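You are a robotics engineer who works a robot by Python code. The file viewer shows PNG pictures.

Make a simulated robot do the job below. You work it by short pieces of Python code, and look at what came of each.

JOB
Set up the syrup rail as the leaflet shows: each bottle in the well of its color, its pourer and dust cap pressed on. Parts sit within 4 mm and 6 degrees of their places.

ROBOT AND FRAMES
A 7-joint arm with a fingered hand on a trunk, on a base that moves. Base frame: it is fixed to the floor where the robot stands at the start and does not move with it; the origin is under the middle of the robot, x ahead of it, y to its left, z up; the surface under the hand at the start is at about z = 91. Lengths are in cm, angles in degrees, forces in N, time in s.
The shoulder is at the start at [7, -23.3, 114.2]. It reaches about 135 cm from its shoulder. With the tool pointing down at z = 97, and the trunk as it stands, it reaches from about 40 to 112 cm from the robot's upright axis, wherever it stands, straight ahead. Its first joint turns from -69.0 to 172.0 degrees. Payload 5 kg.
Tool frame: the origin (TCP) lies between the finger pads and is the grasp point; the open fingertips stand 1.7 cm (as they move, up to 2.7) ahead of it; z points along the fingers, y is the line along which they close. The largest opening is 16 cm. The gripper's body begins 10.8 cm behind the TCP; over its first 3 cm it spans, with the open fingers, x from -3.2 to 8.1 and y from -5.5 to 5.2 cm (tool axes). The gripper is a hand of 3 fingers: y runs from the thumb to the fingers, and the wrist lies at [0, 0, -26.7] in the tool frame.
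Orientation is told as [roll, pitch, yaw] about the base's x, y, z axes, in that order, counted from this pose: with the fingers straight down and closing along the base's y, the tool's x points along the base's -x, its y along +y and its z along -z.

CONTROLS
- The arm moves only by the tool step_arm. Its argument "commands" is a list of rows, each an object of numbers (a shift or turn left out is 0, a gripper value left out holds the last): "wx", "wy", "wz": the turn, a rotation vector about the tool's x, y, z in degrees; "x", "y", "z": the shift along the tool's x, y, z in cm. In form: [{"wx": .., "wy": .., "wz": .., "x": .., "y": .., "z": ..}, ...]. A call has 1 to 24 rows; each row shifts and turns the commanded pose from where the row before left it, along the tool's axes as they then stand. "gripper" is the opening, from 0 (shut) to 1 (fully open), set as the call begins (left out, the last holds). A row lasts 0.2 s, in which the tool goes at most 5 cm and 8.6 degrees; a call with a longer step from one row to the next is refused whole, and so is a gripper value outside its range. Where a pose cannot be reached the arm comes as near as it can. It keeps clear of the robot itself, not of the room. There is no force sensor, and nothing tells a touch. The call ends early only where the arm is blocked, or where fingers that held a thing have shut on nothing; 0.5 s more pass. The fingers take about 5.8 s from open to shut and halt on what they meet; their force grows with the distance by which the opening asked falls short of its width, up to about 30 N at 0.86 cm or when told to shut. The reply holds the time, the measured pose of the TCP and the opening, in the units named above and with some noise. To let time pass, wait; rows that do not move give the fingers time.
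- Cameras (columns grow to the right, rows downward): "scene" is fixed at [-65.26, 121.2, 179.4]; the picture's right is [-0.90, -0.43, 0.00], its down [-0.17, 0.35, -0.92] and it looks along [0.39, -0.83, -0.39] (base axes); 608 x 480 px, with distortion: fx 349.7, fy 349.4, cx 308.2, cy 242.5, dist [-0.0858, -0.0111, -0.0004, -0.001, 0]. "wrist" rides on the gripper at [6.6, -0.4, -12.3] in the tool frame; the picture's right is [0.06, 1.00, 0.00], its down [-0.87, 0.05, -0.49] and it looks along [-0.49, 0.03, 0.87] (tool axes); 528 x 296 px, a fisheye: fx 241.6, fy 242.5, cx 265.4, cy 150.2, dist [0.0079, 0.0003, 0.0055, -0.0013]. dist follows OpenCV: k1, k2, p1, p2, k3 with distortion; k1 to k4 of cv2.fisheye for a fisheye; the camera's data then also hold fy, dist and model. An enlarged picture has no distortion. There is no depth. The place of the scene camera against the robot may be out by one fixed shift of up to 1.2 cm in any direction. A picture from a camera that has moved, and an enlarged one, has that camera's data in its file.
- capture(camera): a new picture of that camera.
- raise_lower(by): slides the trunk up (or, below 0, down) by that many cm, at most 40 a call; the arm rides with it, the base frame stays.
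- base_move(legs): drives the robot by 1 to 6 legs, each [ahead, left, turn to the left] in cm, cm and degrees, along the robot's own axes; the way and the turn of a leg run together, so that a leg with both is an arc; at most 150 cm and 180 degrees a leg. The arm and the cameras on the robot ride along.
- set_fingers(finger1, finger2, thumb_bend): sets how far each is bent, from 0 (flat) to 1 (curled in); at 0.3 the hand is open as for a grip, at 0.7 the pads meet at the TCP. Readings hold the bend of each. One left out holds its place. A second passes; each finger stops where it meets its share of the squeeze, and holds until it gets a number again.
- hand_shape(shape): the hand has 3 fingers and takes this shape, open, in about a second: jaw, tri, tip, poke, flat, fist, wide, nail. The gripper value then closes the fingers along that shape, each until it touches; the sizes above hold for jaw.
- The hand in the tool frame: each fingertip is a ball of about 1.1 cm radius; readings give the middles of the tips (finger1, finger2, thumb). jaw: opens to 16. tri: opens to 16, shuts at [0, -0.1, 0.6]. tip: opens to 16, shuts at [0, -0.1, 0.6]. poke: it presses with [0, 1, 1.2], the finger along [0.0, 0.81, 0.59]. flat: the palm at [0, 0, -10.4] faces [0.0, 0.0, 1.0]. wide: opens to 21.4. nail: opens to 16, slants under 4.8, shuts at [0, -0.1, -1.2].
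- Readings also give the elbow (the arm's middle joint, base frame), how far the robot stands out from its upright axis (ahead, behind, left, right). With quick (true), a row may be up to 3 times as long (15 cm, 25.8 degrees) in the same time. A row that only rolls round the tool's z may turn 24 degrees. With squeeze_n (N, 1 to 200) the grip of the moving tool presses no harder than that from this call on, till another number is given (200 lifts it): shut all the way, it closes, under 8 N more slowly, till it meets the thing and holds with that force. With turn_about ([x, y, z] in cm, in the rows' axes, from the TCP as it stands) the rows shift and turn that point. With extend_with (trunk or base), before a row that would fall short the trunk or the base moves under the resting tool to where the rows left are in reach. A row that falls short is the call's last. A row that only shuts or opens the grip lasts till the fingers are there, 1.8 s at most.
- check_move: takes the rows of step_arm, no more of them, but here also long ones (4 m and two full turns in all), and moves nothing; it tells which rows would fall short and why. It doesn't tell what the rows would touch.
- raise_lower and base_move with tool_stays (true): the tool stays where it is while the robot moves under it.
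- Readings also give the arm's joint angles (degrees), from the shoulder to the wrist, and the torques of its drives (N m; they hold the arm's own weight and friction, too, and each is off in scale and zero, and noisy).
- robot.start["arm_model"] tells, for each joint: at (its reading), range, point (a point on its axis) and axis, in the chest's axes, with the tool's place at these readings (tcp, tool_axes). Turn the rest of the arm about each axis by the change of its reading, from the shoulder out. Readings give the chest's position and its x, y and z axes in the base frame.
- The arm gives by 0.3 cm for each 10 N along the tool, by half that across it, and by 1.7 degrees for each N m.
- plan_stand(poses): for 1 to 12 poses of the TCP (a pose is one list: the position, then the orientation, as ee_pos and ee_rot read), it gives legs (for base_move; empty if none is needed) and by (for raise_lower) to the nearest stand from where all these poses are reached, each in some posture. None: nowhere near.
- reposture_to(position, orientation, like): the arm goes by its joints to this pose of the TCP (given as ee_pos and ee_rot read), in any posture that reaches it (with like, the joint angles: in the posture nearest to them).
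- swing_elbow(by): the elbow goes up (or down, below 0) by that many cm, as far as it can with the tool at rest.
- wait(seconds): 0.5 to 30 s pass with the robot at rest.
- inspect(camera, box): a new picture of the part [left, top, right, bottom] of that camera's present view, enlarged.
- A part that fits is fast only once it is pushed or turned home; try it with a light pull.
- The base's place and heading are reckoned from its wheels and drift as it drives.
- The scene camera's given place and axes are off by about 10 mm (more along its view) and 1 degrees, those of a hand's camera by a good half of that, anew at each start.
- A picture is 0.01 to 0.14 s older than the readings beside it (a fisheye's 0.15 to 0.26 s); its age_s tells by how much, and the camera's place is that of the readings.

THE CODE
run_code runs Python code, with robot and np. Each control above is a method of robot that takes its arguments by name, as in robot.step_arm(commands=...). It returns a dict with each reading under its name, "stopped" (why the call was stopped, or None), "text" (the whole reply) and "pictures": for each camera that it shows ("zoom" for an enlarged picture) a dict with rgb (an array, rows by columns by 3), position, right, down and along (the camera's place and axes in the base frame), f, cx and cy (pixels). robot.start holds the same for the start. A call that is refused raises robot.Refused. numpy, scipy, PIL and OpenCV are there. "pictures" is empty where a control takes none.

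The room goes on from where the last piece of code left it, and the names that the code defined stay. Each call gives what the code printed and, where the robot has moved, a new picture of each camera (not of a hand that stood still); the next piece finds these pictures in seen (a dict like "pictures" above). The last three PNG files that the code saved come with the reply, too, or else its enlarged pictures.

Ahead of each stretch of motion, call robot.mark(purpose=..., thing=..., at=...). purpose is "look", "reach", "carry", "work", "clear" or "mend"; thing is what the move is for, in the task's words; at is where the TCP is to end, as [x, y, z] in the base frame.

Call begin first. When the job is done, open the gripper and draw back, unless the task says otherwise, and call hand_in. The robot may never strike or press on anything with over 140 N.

Request:
begin()

```text
The code runs in /workdir/runs/start0.
time: 0.0
ee_pos: [63.68, 22.88, 124.21]
ee_rot: [0.1, 0.0, 0.0]
grip_width: 15.99
shape: jaw
bend: [0.3, 0.3, 0.3]
fingertips: [[1.53, 8.98, 0.64], [-1.47, 8.98, 0.65], [0.02, -9.18, 0.49]]
joint angles: [140.7, -3.2, -103.6, 81.0, -83.7, 52.2, 80.9]
joint torques: [41.34, 16.39, 9.94, -15.87, 0.09, 0.76, -0.09]
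elbow: [43.05, -16.75, 156.82]
trunk travel left (down, up): [-53.2, 40.8]
robot x, y, heading: [0.1, -0.25, 0.0]
stands out: [69.5, 28.0, 33.1, 30.7]
chest position: [0.51, -0.09, 114.14]
chest axes: [[1.0, 0.0, -0.0039], [0.0, 1.0, 0.0007], [0.0039, -0.0007, 1.0]]
at 0 s; pictures: scene, wrist
```

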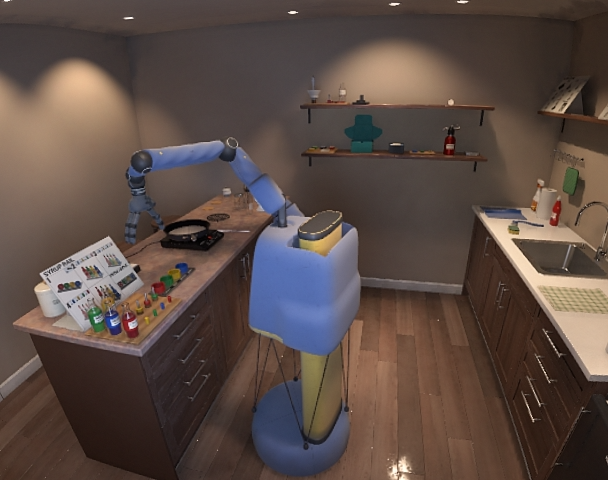

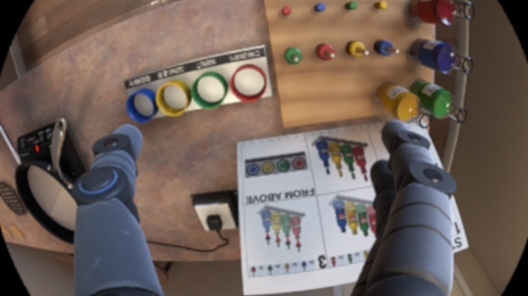

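```python
print(robot.start.keys())
print(robot.start['arm_model'])
for k,v in robot.start['pictures'].items():
    print(k,{a:b for a,b in v.items() if a!='rgb'})
from PIL import Image
r=robot.inspect(camera='scene',box=[30,225,150,335])
Image.fromarray(r['pictures']['zoom']['rgb']).save('a.png')
print({a:b for a,b in r['pictures']['zoom'].items() if a!='rgb'}, r['pictures']['zoom']['rgb'].shape)
r=robot.inspect(camera='scene',box=[80,250,200,350])
Image.fromarray(r['pictures']['zoom']['rgb']).save('b.png')
r=robot.inspect(camera='wrist',box=[230,120,470,296])
Image.fromarray(r['pictures']['zoom']['rgb']).save('c.png')
```

```text
dict_keys(['stopped', 'text', 'time', 'ee_pos', 'ee_rot', 'grip_width', 'shape', 'bend', 'fingertips', 'joint angles', 'joint torques', 'elbow', 'trunk travel left (down, up)', 'robot x, y, heading', 'stands out', 'chest position', 'chest axes', 'pictures', 'arm_model'])
{'at': [140.65, -3.2, -103.55, 81.0, -83.66, 52.23, 80.86], 'range': [[-66.0, 170.0], [-23.0, 147.0], [-147.0, 147.0], [2.0, 144.0], [-84.0, 84.0], [-115.0, 115.0], [-172.0, 172.0]], 'point': [[6.55, -14.44, 0.09], [6.55, -23.24, 0.1], [17.17, -22.29, 13.15], [42.49, -16.41, 42.88], [55.11, 24.26, 43.02], [62.51, 23.07, 37.3], [62.54, 23.06, 31.8]], 'axis': [[0.0, -1.0, 0.0007], [0.7758, -0.0005, -0.631], [0.63, 0.0564, 0.7745], [-0.7624, 0.2344, 0.6031], [0.5992, -0.0961, 0.7948], [0.1586, 0.9873, -0.0002], [0.007, -0.0013, -1.0]], 'slides': [False, False, False, False, False, False, False], 'tcp': [62.69, 23.04, 10.63], 'tool_axes': [[-1.0, -0.0001, -0.007], [-0.0001, 1.0, -0.0013], [0.007, -0.0013, -1.0]]}
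scene {'position': array([-65.26, 121.2 , 179.4 ]), 'right': array([-0.9038, -0.4279,  0.    ]), 'down': array([-0.1655,  0.3496, -0.9222]), 'along': array([ 0.3946, -0.8335, -0.3867]), 'f': 349.7, 'cx': 308.2, 'cy': 242.5, 'fy': 349.4, 'dist': array([-0.0858, -0.0111, -0.0004, -0.001 ,  0.    ]), 'model': 'radial', 'age_s': 0.049}
wrist {'position': array([ 57.17,  22.4 , 136.31]), 'right': array([-0.062,  0.998,  0.   ]), 'down': array([0.8686, 0.054 , 0.4926]), 'along': array([ 0.4916,  0.0306, -0.8702]), 'f': 241.6, 'cx': 265.4, 'cy': 150.2, 'fy': 242.5, 'dist': array([ 0.0079,  0.0003,  0.0055, -0.0013]), 'model': 'fisheye', 'age_s': 0.2}
{'position': array([-65.26, 121.2 , 179.4 ]), 'right': array([-0.9038, -0.4279,  0.    ]), 'down': array([-0.1655,  0.3496, -0.9222]), 'along': array([ 0.3946, -0.8335, -0.3867]), 'f': 1410.2, 'cx': 1235.4, 'cy': 75.1, 'age_s': 0.049} (480, 608, 3)
at 0 s; pictures: a.png, b.png, c.png
```

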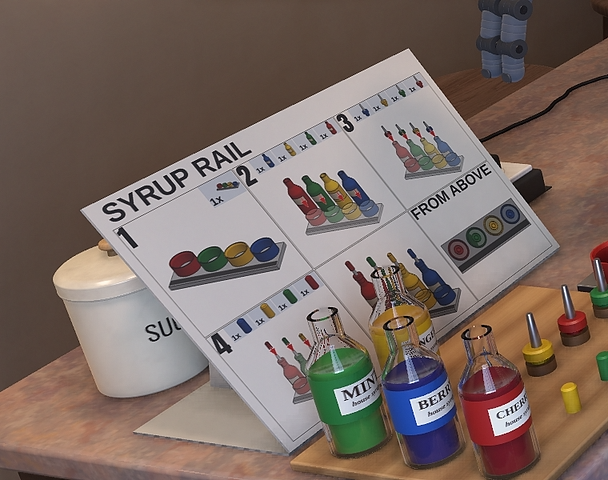

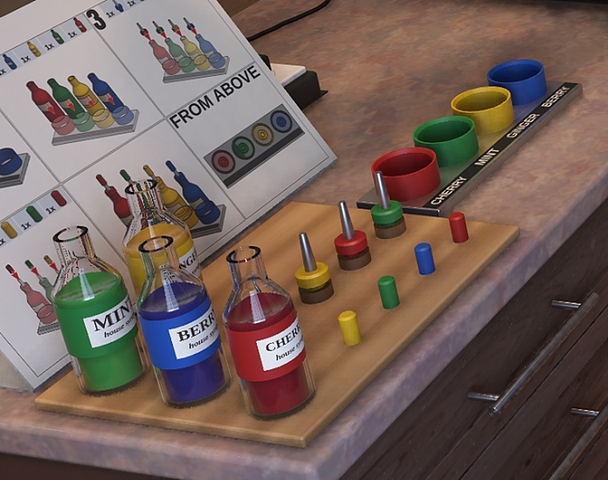

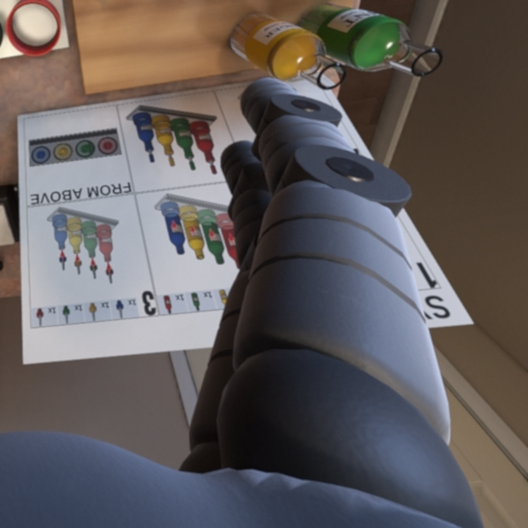

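```python
def zoom(cam,box,name,up=1):
    r=robot.inspect(camera=cam,box=box)
    p=r['pictures']['zoom']
    im=Image.fromarray(p['rgb'])
    if up!=1: im=im.resize((int(im.width*up),int(im.height*up)),Image.LANCZOS)
    im.save(name)
    return p
z1=zoom('scene',[60,240,120,290],'a.png',1.6)
z2=zoom('scene',[85,250,145,305],'b.png',1.6)
z3=zoom('scene',[45,265,105,320],'c.png',1.6)
```

```text
at 0 s; pictures: a.png, b.png, c.png
```

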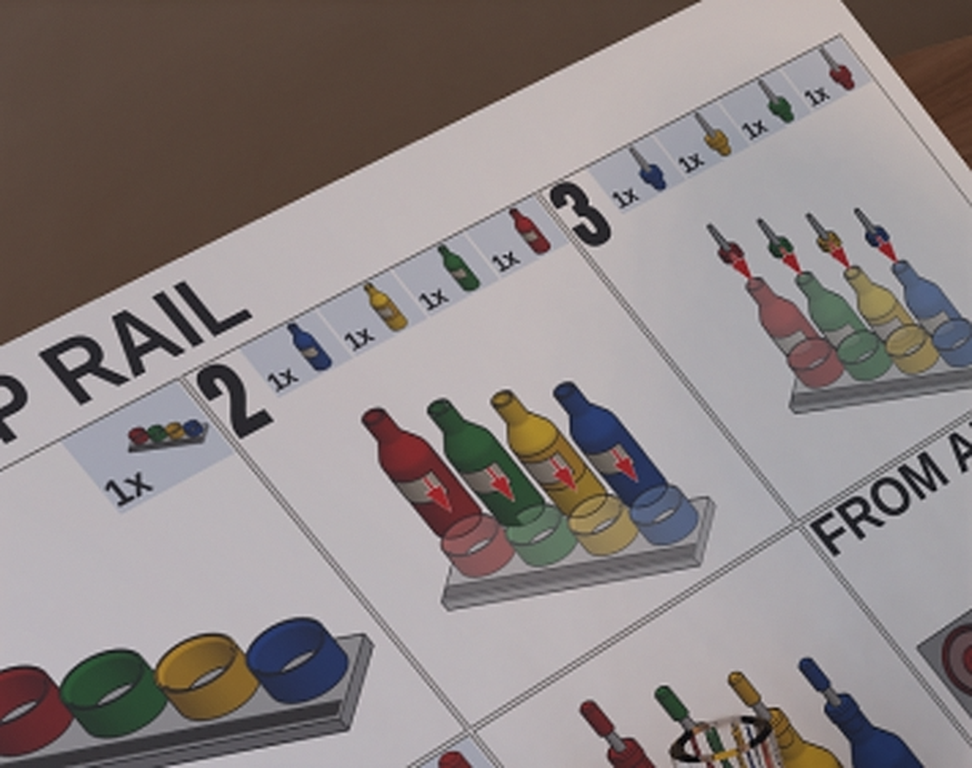

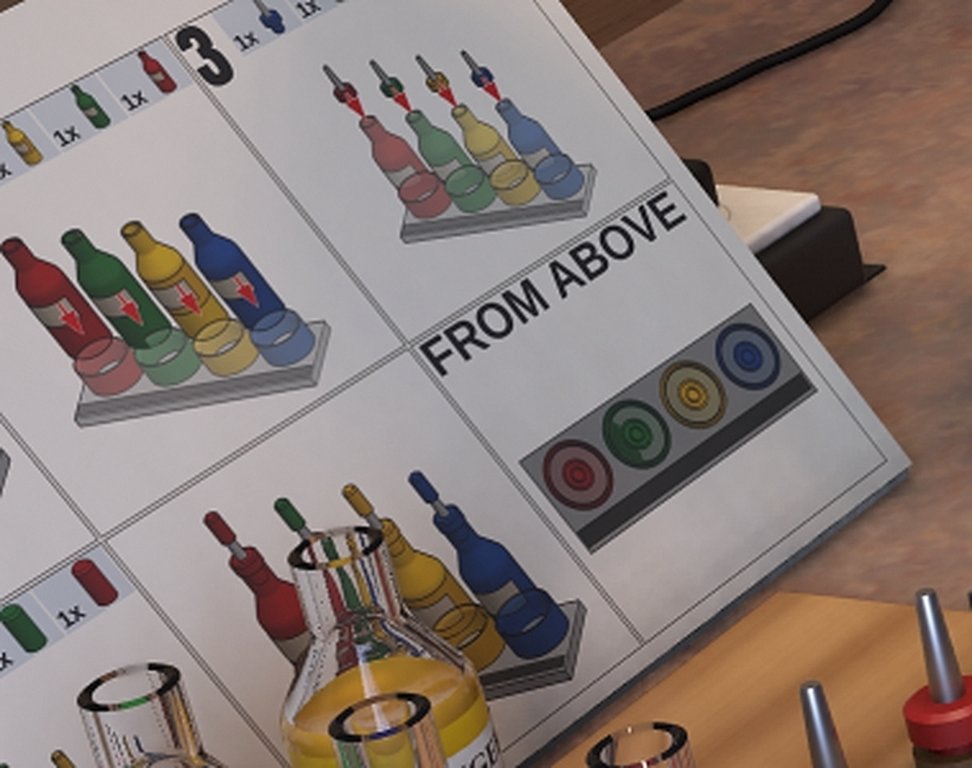

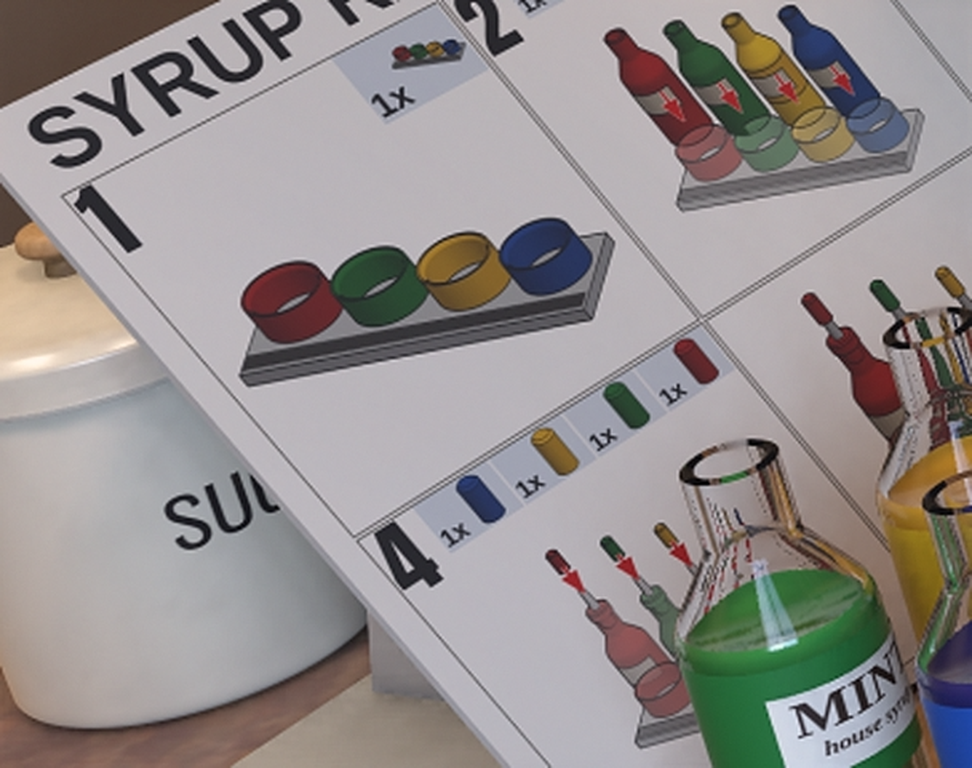

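```python
zb=zoom('scene',[85,290,145,342],'a.png',1.6)
zp=zoom('scene',[125,283,180,327],'b.png',1.6)
zr=zoom('scene',[145,257,200,300],'c.png',1.6)
```

```text
at 0 s; pictures: a.png, b.png, c.png
```

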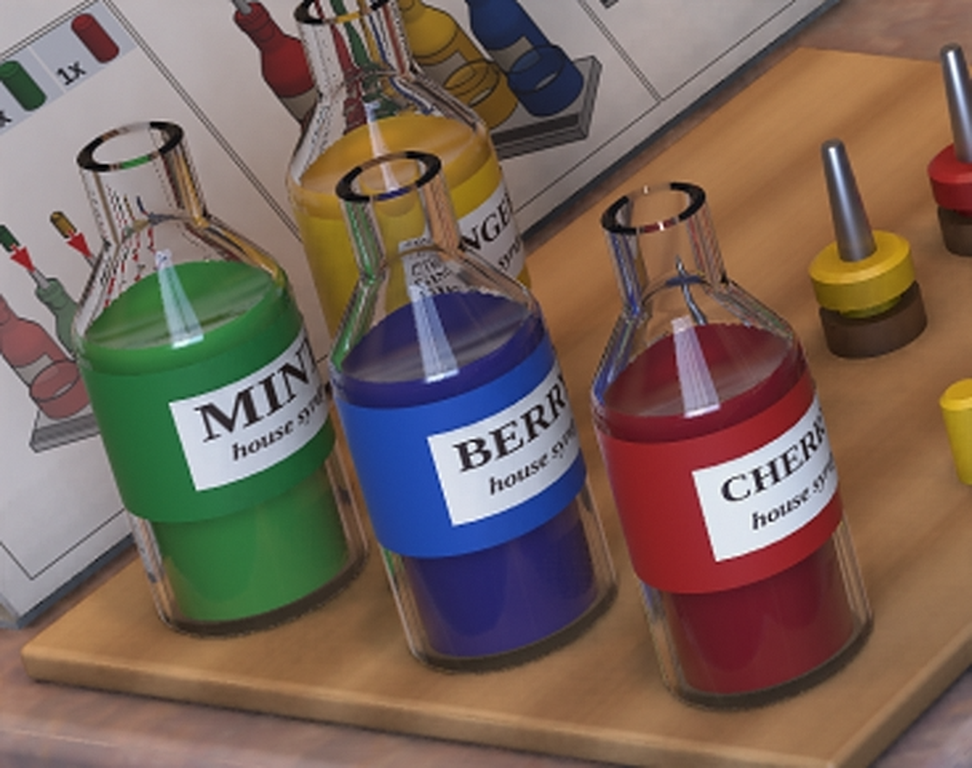

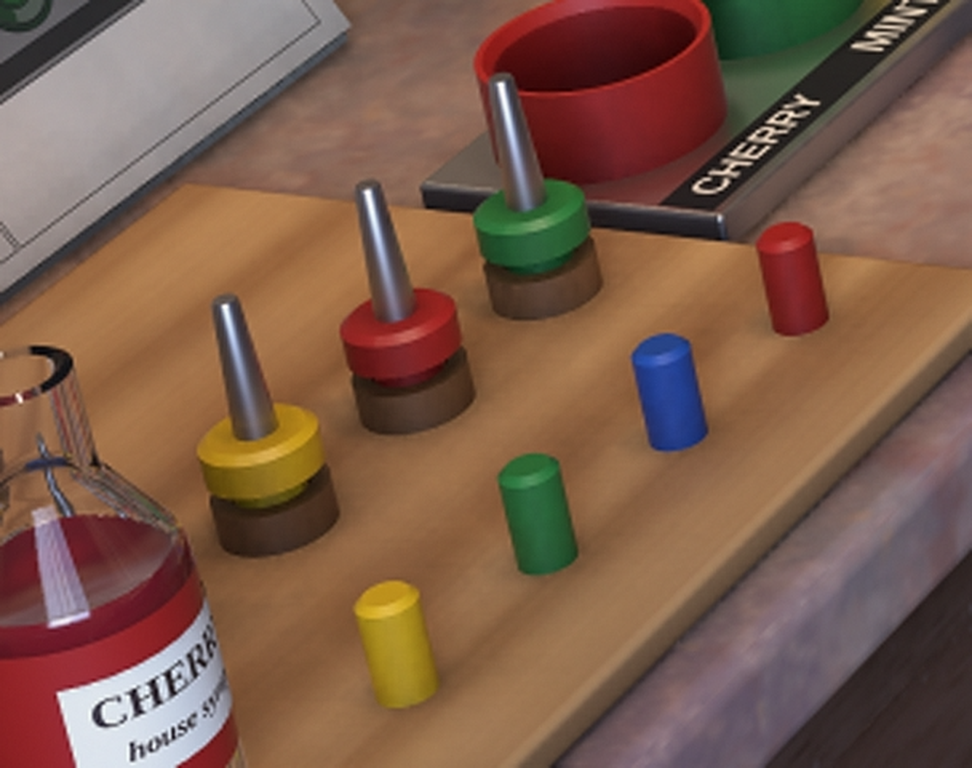

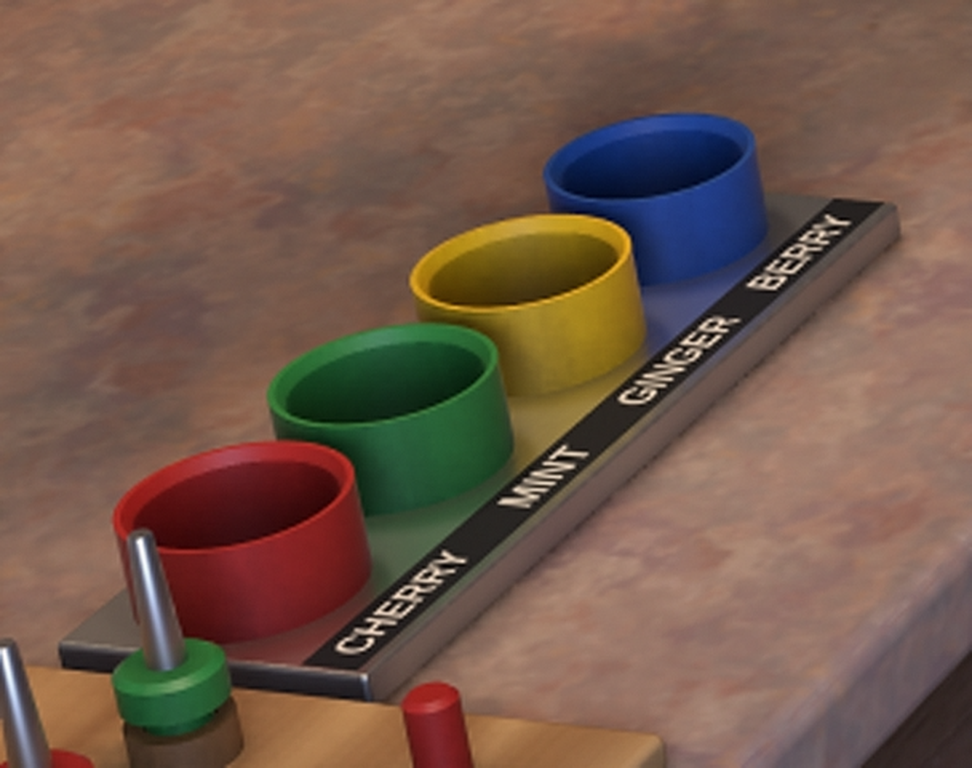

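```python
wb=zoom('wrist',[370,0,490,130],'a.png',1.6)
wp=zoom('wrist',[275,0,405,80],'b.png',1.6)
wr=zoom('wrist',[115,35,280,130],'c.png',1.6)
for p in (wb,wp,wr): print({a:b for a,b in p.items() if a!='rgb'}, p['rgb'].shape)
```

```text
{'position': array([ 57.17,  22.4 , 136.31]), 'right': array([-0.062,  0.998,  0.   ]), 'down': array([0.8686, 0.054 , 0.4926]), 'along': array([ 0.4916,  0.0306, -0.8702]), 'f': 452.5, 'cx': -209.4, 'cy': 529.7, 'age_s': 0.2} (528, 528, 3)
{'position': array([ 57.17,  22.4 , 136.31]), 'right': array([-0.062,  0.998,  0.   ]), 'down': array([0.8686, 0.054 , 0.4926]), 'along': array([ 0.4916,  0.0306, -0.8702]), 'f': 731.9, 'cx': -30.1, 'cy': 672.0, 'age_s': 0.2} (528, 528, 3)
{'position': array([ 57.17,  22.4 , 136.31]), 'right': array([-0.062,  0.998,  0.   ]), 'down': array([0.8686, 0.054 , 0.4926]), 'along': array([ 0.4916,  0.0306, -0.8702]), 'f': 621.7, 'cx': 487.2, 'cy': 475.7, 'age_s': 0.2} (528, 528, 3)
at 0 s; pictures: a.png, b.png, c.png
```

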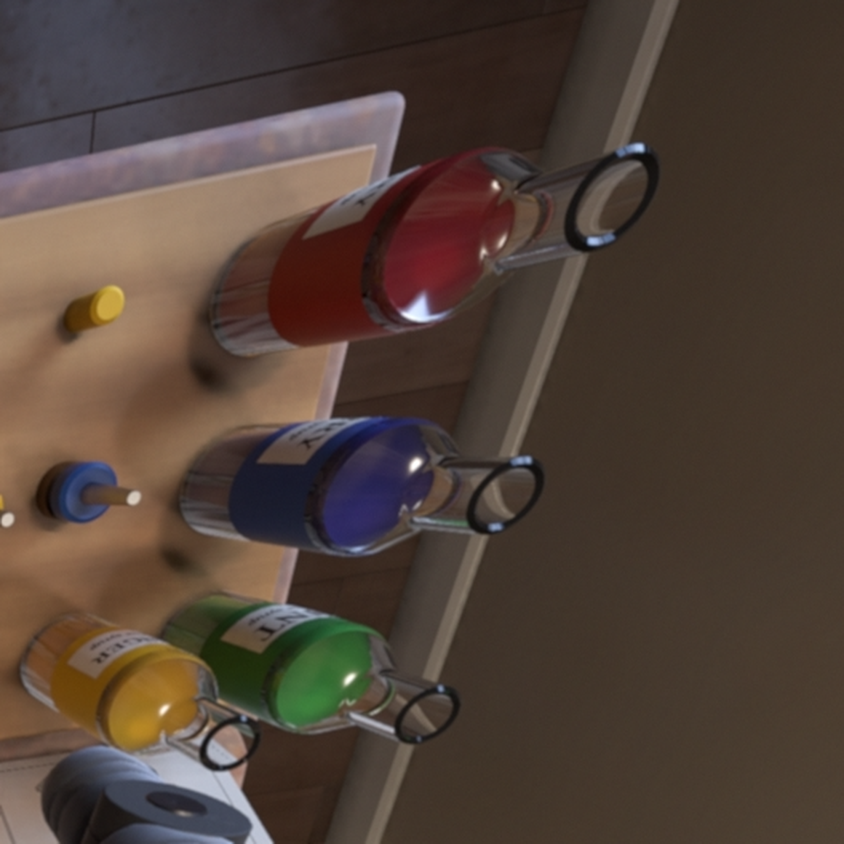

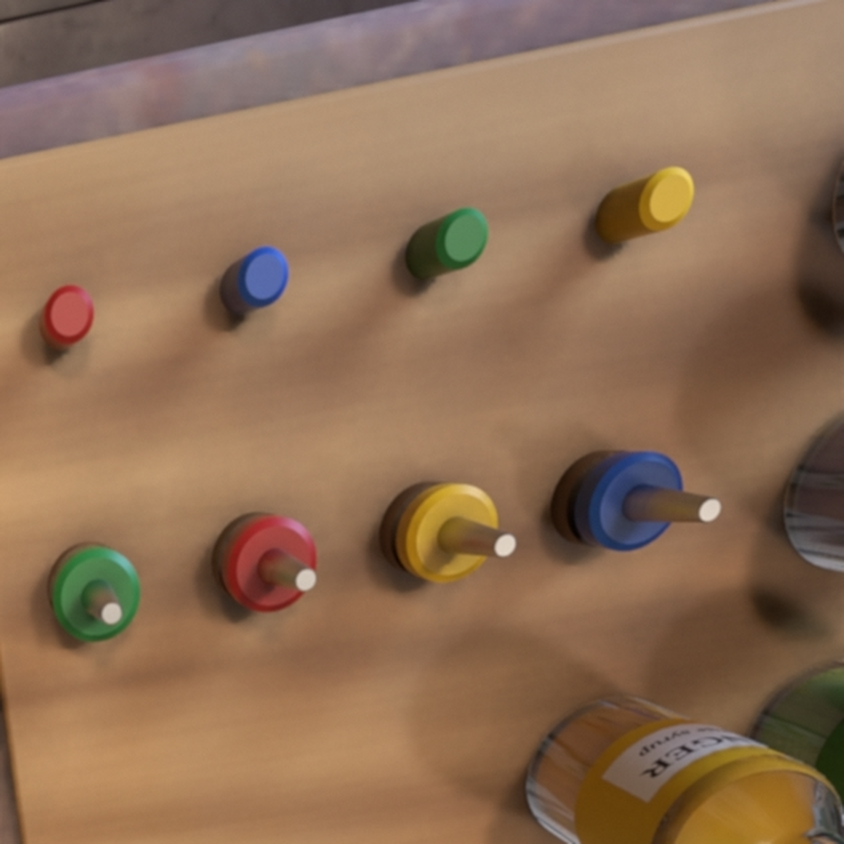

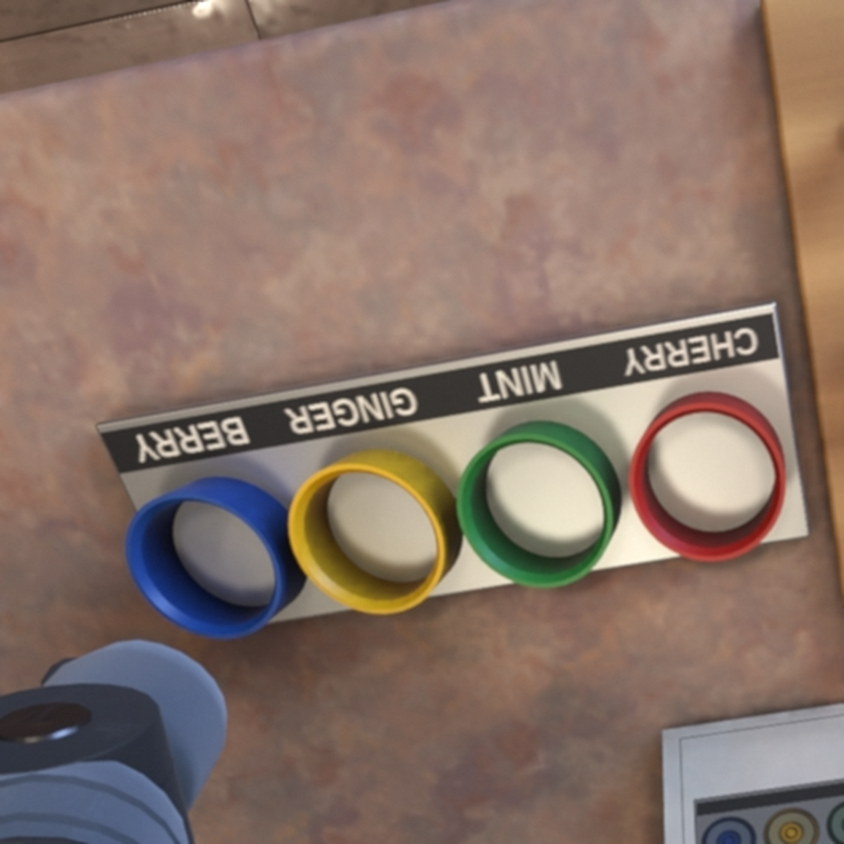

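```python
import cv2
from scipy.spatial.transform import Rotation as Rot
from scipy.optimize import least_squares
np.set_printoptions(precision=2,suppress=True,linewidth=150)
def ray(p,uv,up=1):
    u=(uv[0]+.5)/up-.5; v=(uv[1]+.5)/up-.5
    d=p['along']+p['right']*(u-p['cx'])/p['f']+p['down']*(v-p['cy'])/p['f']
    return np.array(p['position'],float),d/np.linalg.norm(d)
def tri(rays):
    A=np.zeros((3,3));b=np.zeros(3)
    for o,d in rays:
        M=np.eye(3)-np.outer(d,d);A+=M;b+=M@o
    X=np.linalg.solve(A,b)
    return X,[np.linalg.norm(np.cross(X-o,d)) for o,d in rays]
def onz(r,z):
    o,d=r; return o+d*(z-o[2])/d[2]
obs0={'bG':((zb,(130,146)),(wb,(428,714))),'bB':((zb,(388,177)),(wb,(506,495))),'bR':((zb,(653,207)),(wb,(612,197))),'bY':((z2,(336,547)),(wb,(230,743))),
'pY':((zp,(225,299)),(wp,(505,545))),'pR':((zp,(368,184)),(wp,(305,579))),'pG':((zp,(501,78)),(wp,(111,613))),
'cY':((zp,(387,597)),(wp,(668,198))),'cG':((zp,(530,469)),(wp,(463,238))),'cB':((zp,(661,348)),(wp,(263,276))),'cR':((zp,(786,236)),(wp,(69,315))),
'wR':((zr,(235,495)),(wr,(708,484))),'wG':((zr,(383,373)),(wr,(538,512))),'wY':((zr,(521,262)),(wr,(367,537))),'wB':((zr,(650,157)),(wr,(205,568))),
'r1':((zr,(368,676)),(wr,(775,303))),'r2':((zr,(895,203)),(wr,(97,424))),'r3':((zr,(60,643)),(wr,(807,535)))}
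for k,o in obs0.items():
    X,e=tri([ray(p,uv,1.6) for p,uv in o]); print(k,X,np.array(e))
zh=zoom('scene',[105,140,205,260],'a.png',1.6)
zh2=zoom('scene',[115,195,175,250],'b.png',1.6)
```

```text
bG [ 64.51  54.29 106.51] [1.13 1.13]
bB [ 56.35  52.41 106.47] [1.13 1.13]
bR [ 48.14  50.52 106.45] [1.12 1.12]
bY [ 66.26  46.58 106.55] [1.14 1.14]
pY [58.67 37.93 98.37] [1.28 1.28]
pR [59.97 32.29 98.3 ] [1.27 1.27]
pG [61.32 26.65 98.16] [1.25 1.25]
cY [49.61 41.75 94.1 ] [1.34 1.34]
cG [50.88 36.13 94.01] [1.34 1.34]
cB [52.19 30.48 93.95] [1.3 1.3]
cR [53.52 24.8  93.81] [1.31 1.31]
wR [66.95 19.1  94.01] [1.27 1.27]
wG [68.71 11.82 93.85] [1.24 1.24]
wY [70.58  4.23 93.49] [1.08 1.08]
wB [72.71 -3.5  93.07] [1.06 1.06]
r1 [60.08 21.42 90.91] [1.34 1.34]
r2 [67.43 -8.67 90.03] [1.03 1.03]
r3 [69.7  23.58 90.96] [1.3 1.3]
at 0 s; pictures: a.png, b.png
```

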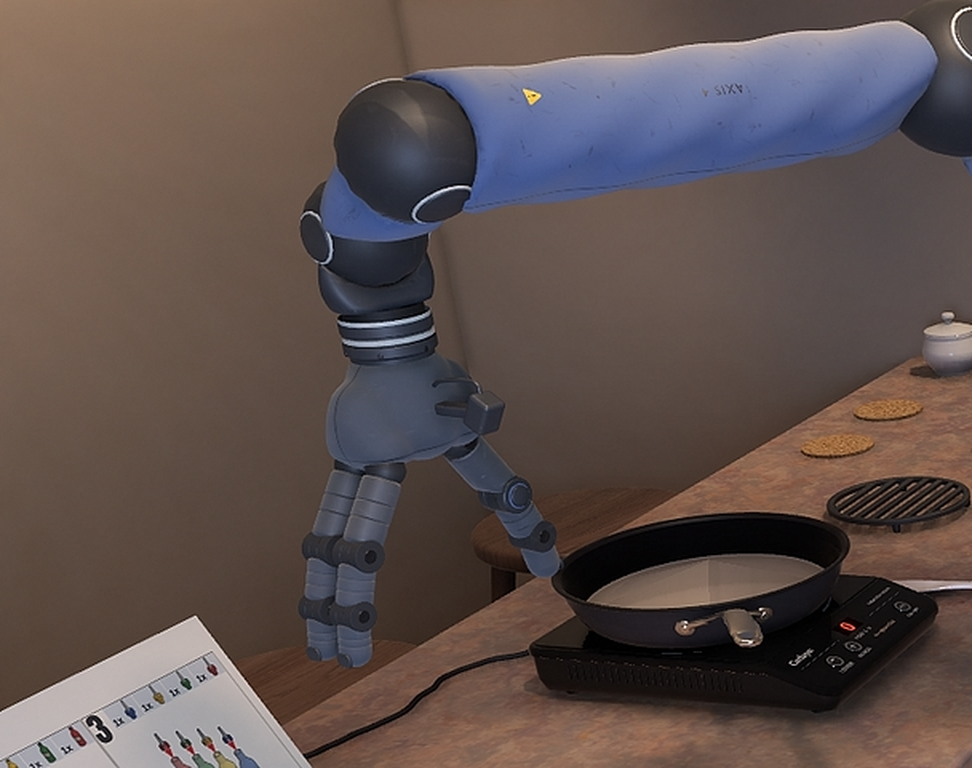

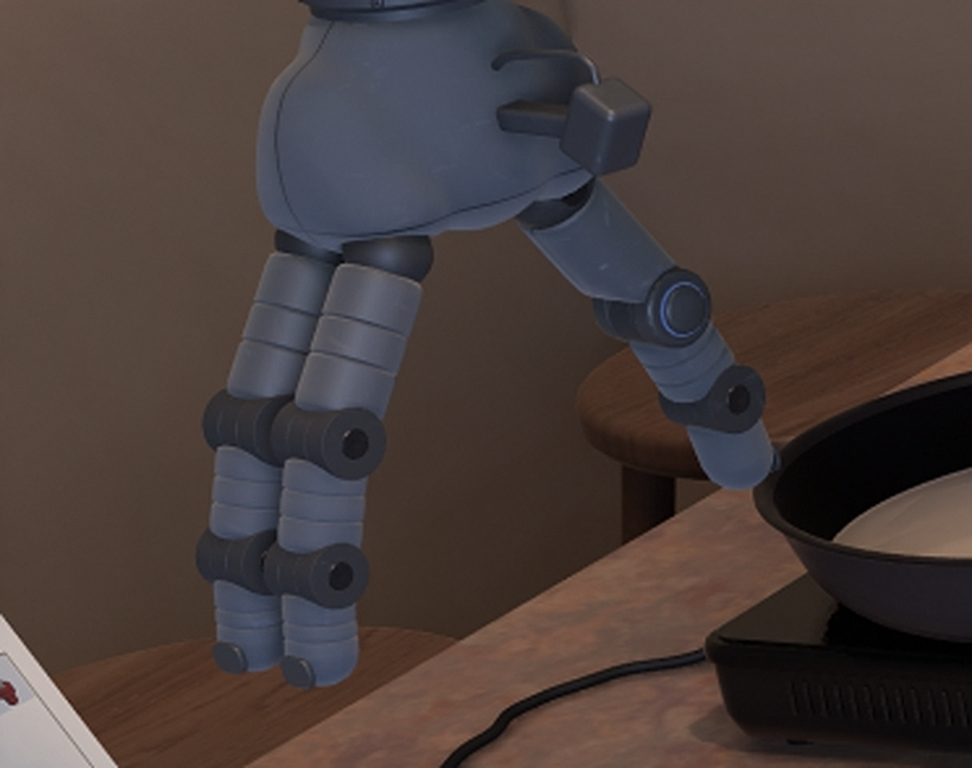

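```python
for i in range(4):
    r=robot.capture(camera='wrist')
    print(r.keys() if i==0 else '', r.get('ee_pos'), r.get('ee_rot'), r['pictures']['wrist']['position'], list(r['pictures']['wrist']['along']))
print(r['text'])
for yaw in (0,13,-20,-39,45):
    poses=[[56.3,52.4,105,0,0,yaw],[64.5,54.3,118,0,0,yaw],[48.1,50.5,105,0,0,yaw],[72.7,-3.5,105,0,0,yaw],[72.7,-3.5,118,0,0,yaw],[67,19,118,0,0,yaw],[49.6,41.7,94,0,0,yaw],[53.5,24.8,94,0,0,yaw],[57.3,43.5,95,0,0,yaw]]
    r=robot.plan_stand(poses=poses); print(yaw,r['text'])
```

```text
dict_keys(['stopped', 'text', 'taken', 'pictures']) None None [ 57.17  22.4  136.31] [np.float64(0.4916), np.float64(0.0306), np.float64(-0.8702)]
 None None [ 57.17  22.4  136.31] [np.float64(0.4916), np.float64(0.0306), np.float64(-0.8702)]
 None None [ 57.17  22.4  136.31] [np.float64(0.4916), np.float64(0.0306), np.float64(-0.8702)]
 None None [ 57.17  22.4  136.31] [np.float64(0.4916), np.float64(0.0306), np.float64(-0.8702)]
taken
0 legs: [[7.5, 7.5, 0.0], [0.0, 0.0, 15.0]]
by: 0.0
13 legs: [[7.5, 7.5, 0.0], [0.0, 0.0, 15.0]]
by: 0.0
-20 legs: [[7.5, 7.5, 0.0], [0.0, 0.0, 15.0]]
by: 0.0
-39 legs: [[7.5, 7.5, 0.0], [0.0, 0.0, 15.0]]
by: 0.0
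45 legs: [[7.5, 7.5, 0.0], [0.0, 0.0, 15.0]]
by: 0.0
at 0 s; pictures: scene, wrist
```

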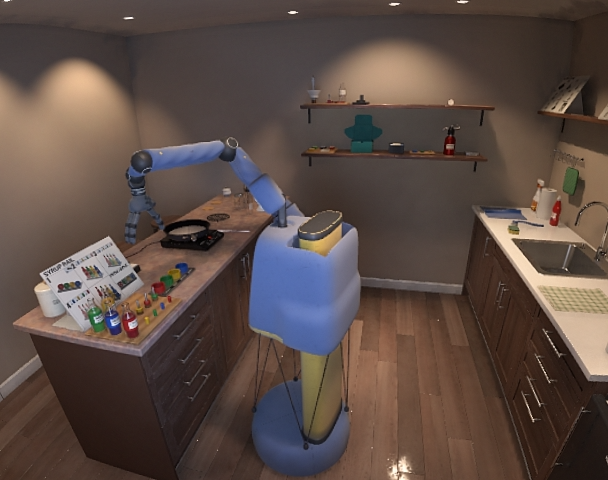

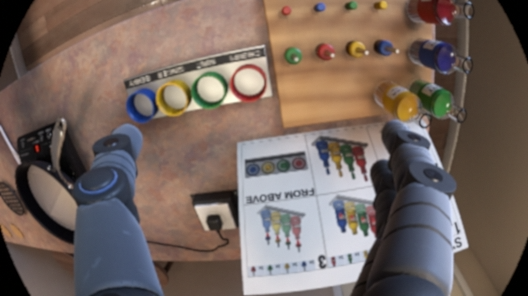

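```python
R0=np.diag([-1.,1,-1])
def Rof(rpy): return Rot.from_euler('xyz',rpy,degrees=True).as_matrix()@R0
def rpyof(R): return Rot.from_matrix(R@R0.T).as_euler('xyz',degrees=True)
def row(p0,Ra,p1,Rb):
    d=Ra.T@(np.array(p1)-np.array(p0)); w=Rot.from_matrix(Ra.T@Rb).as_rotvec(degrees=True)
    return dict(x=float(d[0]),y=float(d[1]),z=float(d[2]),wx=float(w[0]),wy=float(w[1]),wz=float(w[2]))
p0=np.array(robot.start['ee_pos']);Ra=Rof([0,0,0])
for P in ([56.3,52.4,105],[56.3,52.4,116],[64.5,54.3,105],[64.5,54.3,116],[66.3,46.6,105],[66.3,46.6,116],[48.1,50.5,105],[72.7,-3.5,105],[72.7,-3.5,118],[67,19,118],[49.6,41.7,94],[53.5,24.8,94],[57.3,43.5,95]):
    r=robot.check_move(commands=[row(p0,Ra,P,Rof([0,0,13]))])
    print(P,r['text'].replace('\n',' | '), '||', robot.plan_stand(poses=[P+[0,0,13]])['text'].replace('\n',' '))
```

```text
[56.3, 52.4, 105] would fall short: row 1 (row 1: the arm would meet the robot's body; short by 18.1 cm and 7.0 degrees; no clear posture reaches the last pose from here; it does with the base 0.0 cm ahead and 10.0 to the left and the trunk moved by 15.0; it does with the tool turned by [29.0, 7.0, 0.0] degrees about the base axes; with extend_with the robot looks for a place from which the rows are in reach) | fingertips at the last pose, as now bent (base frame): [[52.7, 60.9, 104.4], [55.6, 61.6, 104.4], [58.2, 43.5, 104.6]] || legs: [[0.0, 0.0, 15.0]] by: 0.0
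[56.3, 52.4, 116] would fall short: row 1 (row 1: the arm would meet the robot's body; short by 18.2 cm and 8.0 degrees; no clear posture reaches the last pose from here; it does with the base 0.0 cm ahead and 10.0 to the left and the trunk moved by 15.0; it does with the tool turned by [29.0, 7.0, 0.0] degrees about the base axes; with extend_with the robot looks for a place from which the rows are in reach) | fingertips at the last pose, as now bent (base frame): [[52.7, 60.9, 115.4], [55.6, 61.6, 115.4], [58.2, 43.5, 115.6]] || legs: [[0.0, 15.0, 0.0]] by: 0.0
[64.5, 54.3, 105] would fall short: row 1 (row 1: the arm would meet the robot's body; short by 21.5 cm and 7.0 degrees; no clear posture reaches the last pose from here; it does with the base 14.1 cm ahead and 14.1 to the left; it does with the tool turned by [29.0, 7.0, 0.0] degrees about the base axes; with extend_with the robot looks for a place from which the rows are in reach) | fingertips at the last pose, as now bent (base frame): [[60.9, 62.8, 104.4], [63.8, 63.5, 104.4], [66.4, 45.4, 104.6]] || legs: [[0.0, 15.0, 0.0]] by: 0.0
[64.5, 54.3, 116] would fall short: row 1 (row 1: the arm would meet the robot's body; short by 20.9 cm and 8.0 degrees; no clear posture reaches the last pose from here; it does with the base 14.1 cm ahead and 14.1 to the left; it does with the tool turned by [29.0, 7.0, 0.0] degrees about the base axes; with extend_with the robot looks for a place from which the rows are in reach) | fingertips at the last pose, as now bent (base frame): [[60.9, 62.8, 115.4], [63.8, 63.5, 115.4], [66.4, 45.4, 115.6]] || legs: [[7.5, 7.5, 0.0], [0.0, 0.0, 15.0]] by: 0.0
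[66.3, 46.6, 105] would fall short: row 1 (row 1: the arm would meet the robot's body; short by 13.2 cm and 6.0 degrees; no clear posture reaches the last pose from here; it does with the base 7.1 cm ahead and 7.1 to the left; it does with the tool turned by [15.0, 3.0, 0.0] degrees about the base axes; with extend_with the robot looks for a place from which the rows are in reach) | fingertips at the last pose, as now bent (base frame): [[62.7, 55.1, 104.4], [65.6, 55.8, 104.4], [68.2, 37.7, 104.6]] || legs: [[7.5, 7.5, 0.0]] by: 0.0
[66.3, 46.6, 116] would fall short: row 1 (row 1: the arm would meet the robot's body; short by 13.5 cm and 6.0 degrees; no clear posture reaches the last pose from here; it does with the base 7.1 cm ahead and 7.1 to the left and the trunk moved by 15.0; it does with the tool turned by [15.0, 3.0, 0.0] degrees about the base axes; with extend_with the robot looks for a place from which the rows are in reach) | fingertips at the last pose, as now bent (base frame): [[62.7, 55.1, 115.4], [65.6, 55.8, 115.4], [68.2, 37.7, 115.6]] || legs: [[0.0, 15.0, 0.0]] by: 0.0
[48.1, 50.5, 105] would fall short: row 1 (row 1: the arm would meet the robot's body; short by 15.1 cm and 5.0 degrees; no clear posture reaches the last pose from here; it does with the base 0.0 cm ahead and 10.0 to the left; it does with the tool turned by [15.0, 3.0, 0.0] degrees about the base axes; with extend_with the robot looks for a place from which the rows are in reach) | fingertips at the last pose, as now bent (base frame): [[44.5, 59.0, 104.4], [47.4, 59.7, 104.4], [50.0, 41.6, 104.6]] || legs: [[0.0, 0.0, 15.0]] by: 0.0
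[72.7, -3.5, 105] every row is in reach | fingertips at the last pose, as now bent (base frame): [[69.1, 5.0, 104.4], [72.0, 5.7, 104.4], [74.6, -12.4, 104.6]] || legs: [] by: 0.0
[72.7, -3.5, 118] every row is in reach | fingertips at the last pose, as now bent (base frame): [[69.1, 5.0, 117.4], [72.0, 5.7, 117.4], [74.6, -12.4, 117.6]] || legs: [] by: 0.0
[67, 19, 118] every row is in reach | fingertips at the last pose, as now bent (base frame): [[63.4, 27.5, 117.4], [66.3, 28.2, 117.4], [68.9, 10.1, 117.6]] || legs: [] by: 0.0
[49.6, 41.7, 94] would fall short: row 1 (row 1: the arm would meet the robot's body; short by 0.9 cm and 0.0 degrees; another posture of the arm reaches the last pose; with extend_with the robot looks for a place from which the rows are in reach) | fingertips at the last pose, as now bent (base frame): [[46.0, 50.2, 93.4], [48.9, 50.8, 93.4], [51.5, 32.8, 93.6]] || legs: [] by: 0.0
[53.5, 24.8, 94] every row is in reach | fingertips at the last pose, as now bent (base frame): [[49.9, 33.3, 93.4], [52.8, 33.9, 93.4], [55.4, 15.9, 93.6]] || legs: [] by: 0.0
[57.3, 43.5, 95] would fall short: row 1 (row 1: the arm would meet the robot's body; short by 4.3 cm and 2.0 degrees; the last pose is in reach with the trunk moved by 5.0 cm; with extend_with the robot looks for a place from which the rows are in reach) | fingertips at the last pose, as now bent (base frame): [[53.7, 52.0, 94.4], [56.6, 52.6, 94.4], [59.2, 34.6, 94.6]] || legs: [] by: 10.0
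at 0 s; pictures: scene, wrist
```

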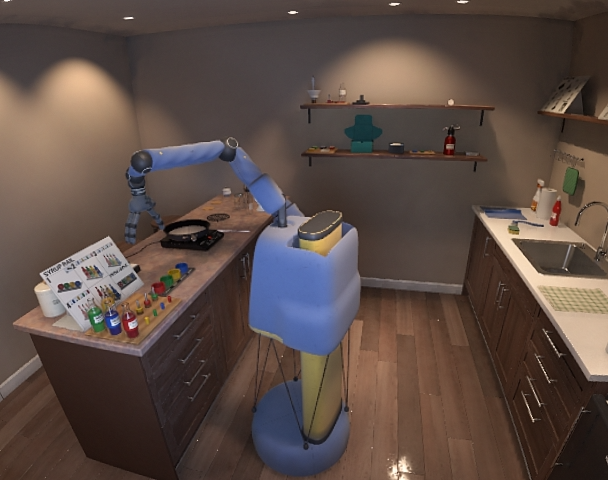

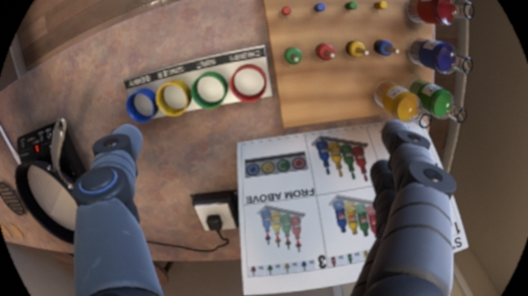

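```python
za=zoom('scene',[30,225,150,335],'t.jpg'); wl=zoom('wrist',[230,120,470,296],'t.jpg')
for a,b in (((408,49),(24,363)),((82,209),(473,323)),((559,247),(18,115))):
    print('leaflet',tri([ray(za,a),ray(wl,b)])[0])
print('edge',onz(ray(wb,(400,93),1.6),91),onz(ray(wr,(0,97),1.6),91))
def rel(P,st):
    Rz=Rot.from_euler('z',-st[2],degrees=True).as_matrix()
    return Rz@(np.array(P,float)-np.array([st[0],st[1],st[3]]))
path=[[56.3,52.4,105],[56.3,52.4,117],[72.7,-3.5,117],[72.7,-3.5,105],[72.7,-3.5,120],[64.5,54.3,118],[64.5,54.3,105],[64.5,54.3,118],[67,19,118],[48.1,50.5,118],[48.1,50.5,105],[49.6,41.7,94],[53.5,24.8,94],[57.3,43.5,95],[72.7,-3.5,119]]
for st in ([0,16,13,0],[0,16,13,10],[0,16,13,15],[0,22,13,0],[0,22,13,10],[0,22,13,15],[0,10,20,10],[0,16,20,10]):
  for yaw in (13,-39):
    p=p0;Ra=Rof([0,0,0]);rows=[]
    for P in path:
        q=rel(P,st);Rb=Rof([0,0,yaw-st[2]]);rows.append(row(p,Ra,q,Rb));p=q;Ra=Rb
    r=robot.check_move(commands=rows)
    print(st,yaw,r['text'].split('\n')[0][:200])
```

```text
leaflet [ 92.98  21.21 117.47]
leaflet [ 84.96  61.01 116.86]
leaflet [80.58 17.03 90.24]
edge [41.55 54.72 91.  ] [55.66 -7.37 91.  ]
[0, 16, 13, 0] 13 every row is in reach
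[0, 16, 13, 0] -39 every row is in reach
Traceback (most recent call last):
  File "code8", line 14, in <module>
    r=robot.check_move(commands=rows)
Refused: row 15 goes too far
at 0 s; pictures: scene, wrist, 053_zoom.png, 054_zoom.png
```

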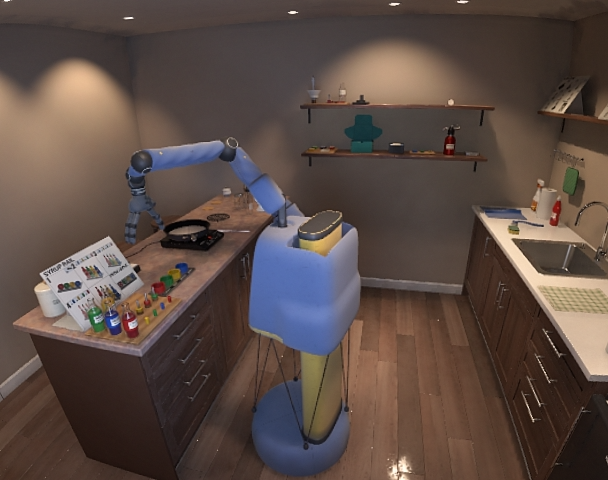

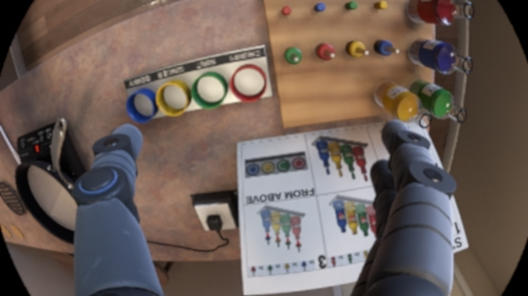

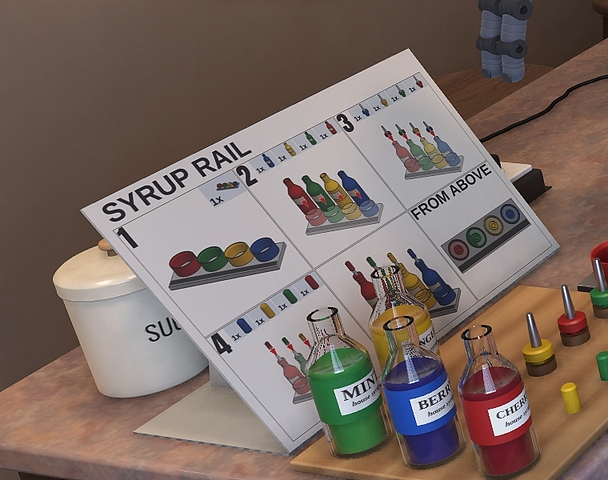

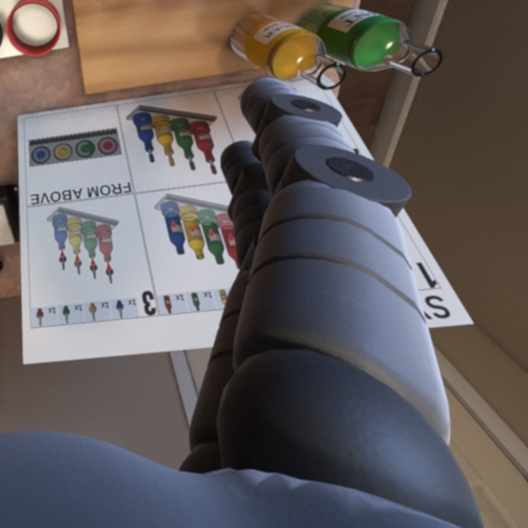

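```python
import time,pickle
for st in ([0,16,13,0],[0,19,13,0],[0,22,13,0]):
  for ext in (3,6,9):
    p=p0;Ra=Rof([0,0,0]);rows=[]
    for P in ([64.5+ext*.6,54.3+ext*.8,118],[64.5+ext*.6,54.3+ext*.8,104],[72.7,-3.5-ext,122],[72.7,-3.5-ext,104],[53.5-ext,24.8,93]):
        q=rel(P,st);Rb=Rof([0,0,13-st[2]]);rows.append(row(p,Ra,q,Rb));p=q;Ra=Rb
    print(st,ext,robot.check_move(commands=rows)['text'].split('\n')[0][:150])
def proj_raw(p,X):
    X=np.atleast_2d(X)-p['position']; x=X@p['right'];y=X@p['down'];z=X@p['along']
    a=x/z;b=y/z
    if p.get('model')=='fisheye':
        r=np.hypot(x,y);th=np.arctan2(r,z);k=p['dist']
        td=th*(1+k[0]*th**2+k[1]*th**4+k[2]*th**6+k[3]*th**8)
        return np.c_[p['f']*td*x/r+p['cx'],p['fy']*td*y/r+p['cy']]
    if p.get('model')=='radial':
        k1,k2,p1,p2,k3=p['dist'];r2=a*a+b*b;s=1+k1*r2+k2*r2*r2
        return np.c_[p['f']*(a*s+2*p1*a*b+p2*(r2+2*a*a))+p['cx'],p['fy']*(b*s+p1*(r2+2*b*b)+2*p2*a*b)+p['cy']]
    return np.c_[p['f']*a+p['cx'],p['f']*b+p['cy']]
def insp(cam,box):
    return robot.inspect(camera=cam,box=[int(round(b)) for b in box])['pictures']['zoom']
t=time.time()
V0=dict(r=robot.start,raw=robot.start['pictures']['wrist'],w=[],s=[])
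for box in ([270,0,345,75],[335,0,410,75],[400,0,480,80],[380,60,480,140],[115,60,200,145],[185,35,275,125],[225,125,325,225],[230,200,330,296],[300,110,400,200],[100,100,180,180],[360,100,440,180]):
    V0['w'].append(insp('wrist',box)); print(V0['w'][-1]['f'])
V0['s'].append(insp('scene',[115,195,175,250]))
print(time.time()-t)
def sheet(ims,name,cols=3,sc=1):
    ims=[i['rgb'] if isinstance(i,dict) else i for i in ims]
    h=max(i.shape[0] for i in ims);w=max(i.shape[1] for i in ims);n=len(ims);cols=min(cols,n);rws=(n+cols-1)//cols
    S=np.zeros((h*rws,w*cols,3),np.uint8)
    for k,i in enumerate(ims): S[k//cols*h:k//cols*h+i.shape[0],k%cols*w:k%cols*w+i.shape[1]]=i
    im=Image.fromarray(S)
    if sc!=1: im=im.resize((int(im.width*sc),int(im.height*sc)),Image.LANCZOS)
    im.save(name)
sheet(V0['w'][:6],'a.png')
```

```text
[0, 16, 13, 0] 3 every row is in reach
[0, 16, 13, 0] 6 every row is in reach
[0, 16, 13, 0] 9 would fall short: row 1, 3 (row 1: the arm would meet the robot's body; short by 2.1 cm and 0.0 degrees; another posture of the arm reaches the last p
[0, 19, 13, 0] 3 every row is in reach
[0, 19, 13, 0] 6 would fall short: row 3 (row 3: joint 3, 5 at its end (1 is at the shoulder); short by 1.9 cm and 0.0 degrees; another posture of the arm reaches the 
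[0, 19, 13, 0] 9 would fall short: row 3, 4 (row 3: joint 3, 5 at its end (1 is at the shoulder); short by 4.5 cm and 0.0 degrees; another posture of the arm reaches t
[0, 22, 13, 0] 3 would fall short: row 3 (row 3: joint 3, 5 at its end (1 is at the shoulder); short by 1.8 cm and 0.0 degrees; another posture of the arm reaches the 
[0, 22, 13, 0] 6 would fall short: row 3, 4 (row 3: joint 3, 5 at its end (1 is at the shoulder); short by 4.5 cm and 0.0 degrees; another posture of the arm reaches t
[0, 22, 13, 0] 9 would fall short: row 3, 4 (row 3: joint 3, 5 at its end (1 is at the shoulder); short by 7.1 cm and 0.0 degrees; the last pose is in reach with the t
1252.8
1062.7
624.4
672.5
1105.2
1228.0
1216.0
1068.4
1084.8
1155.3
1101.5
9.113603591918945
at 0 s; pictures: scene, wrist, a.png
```

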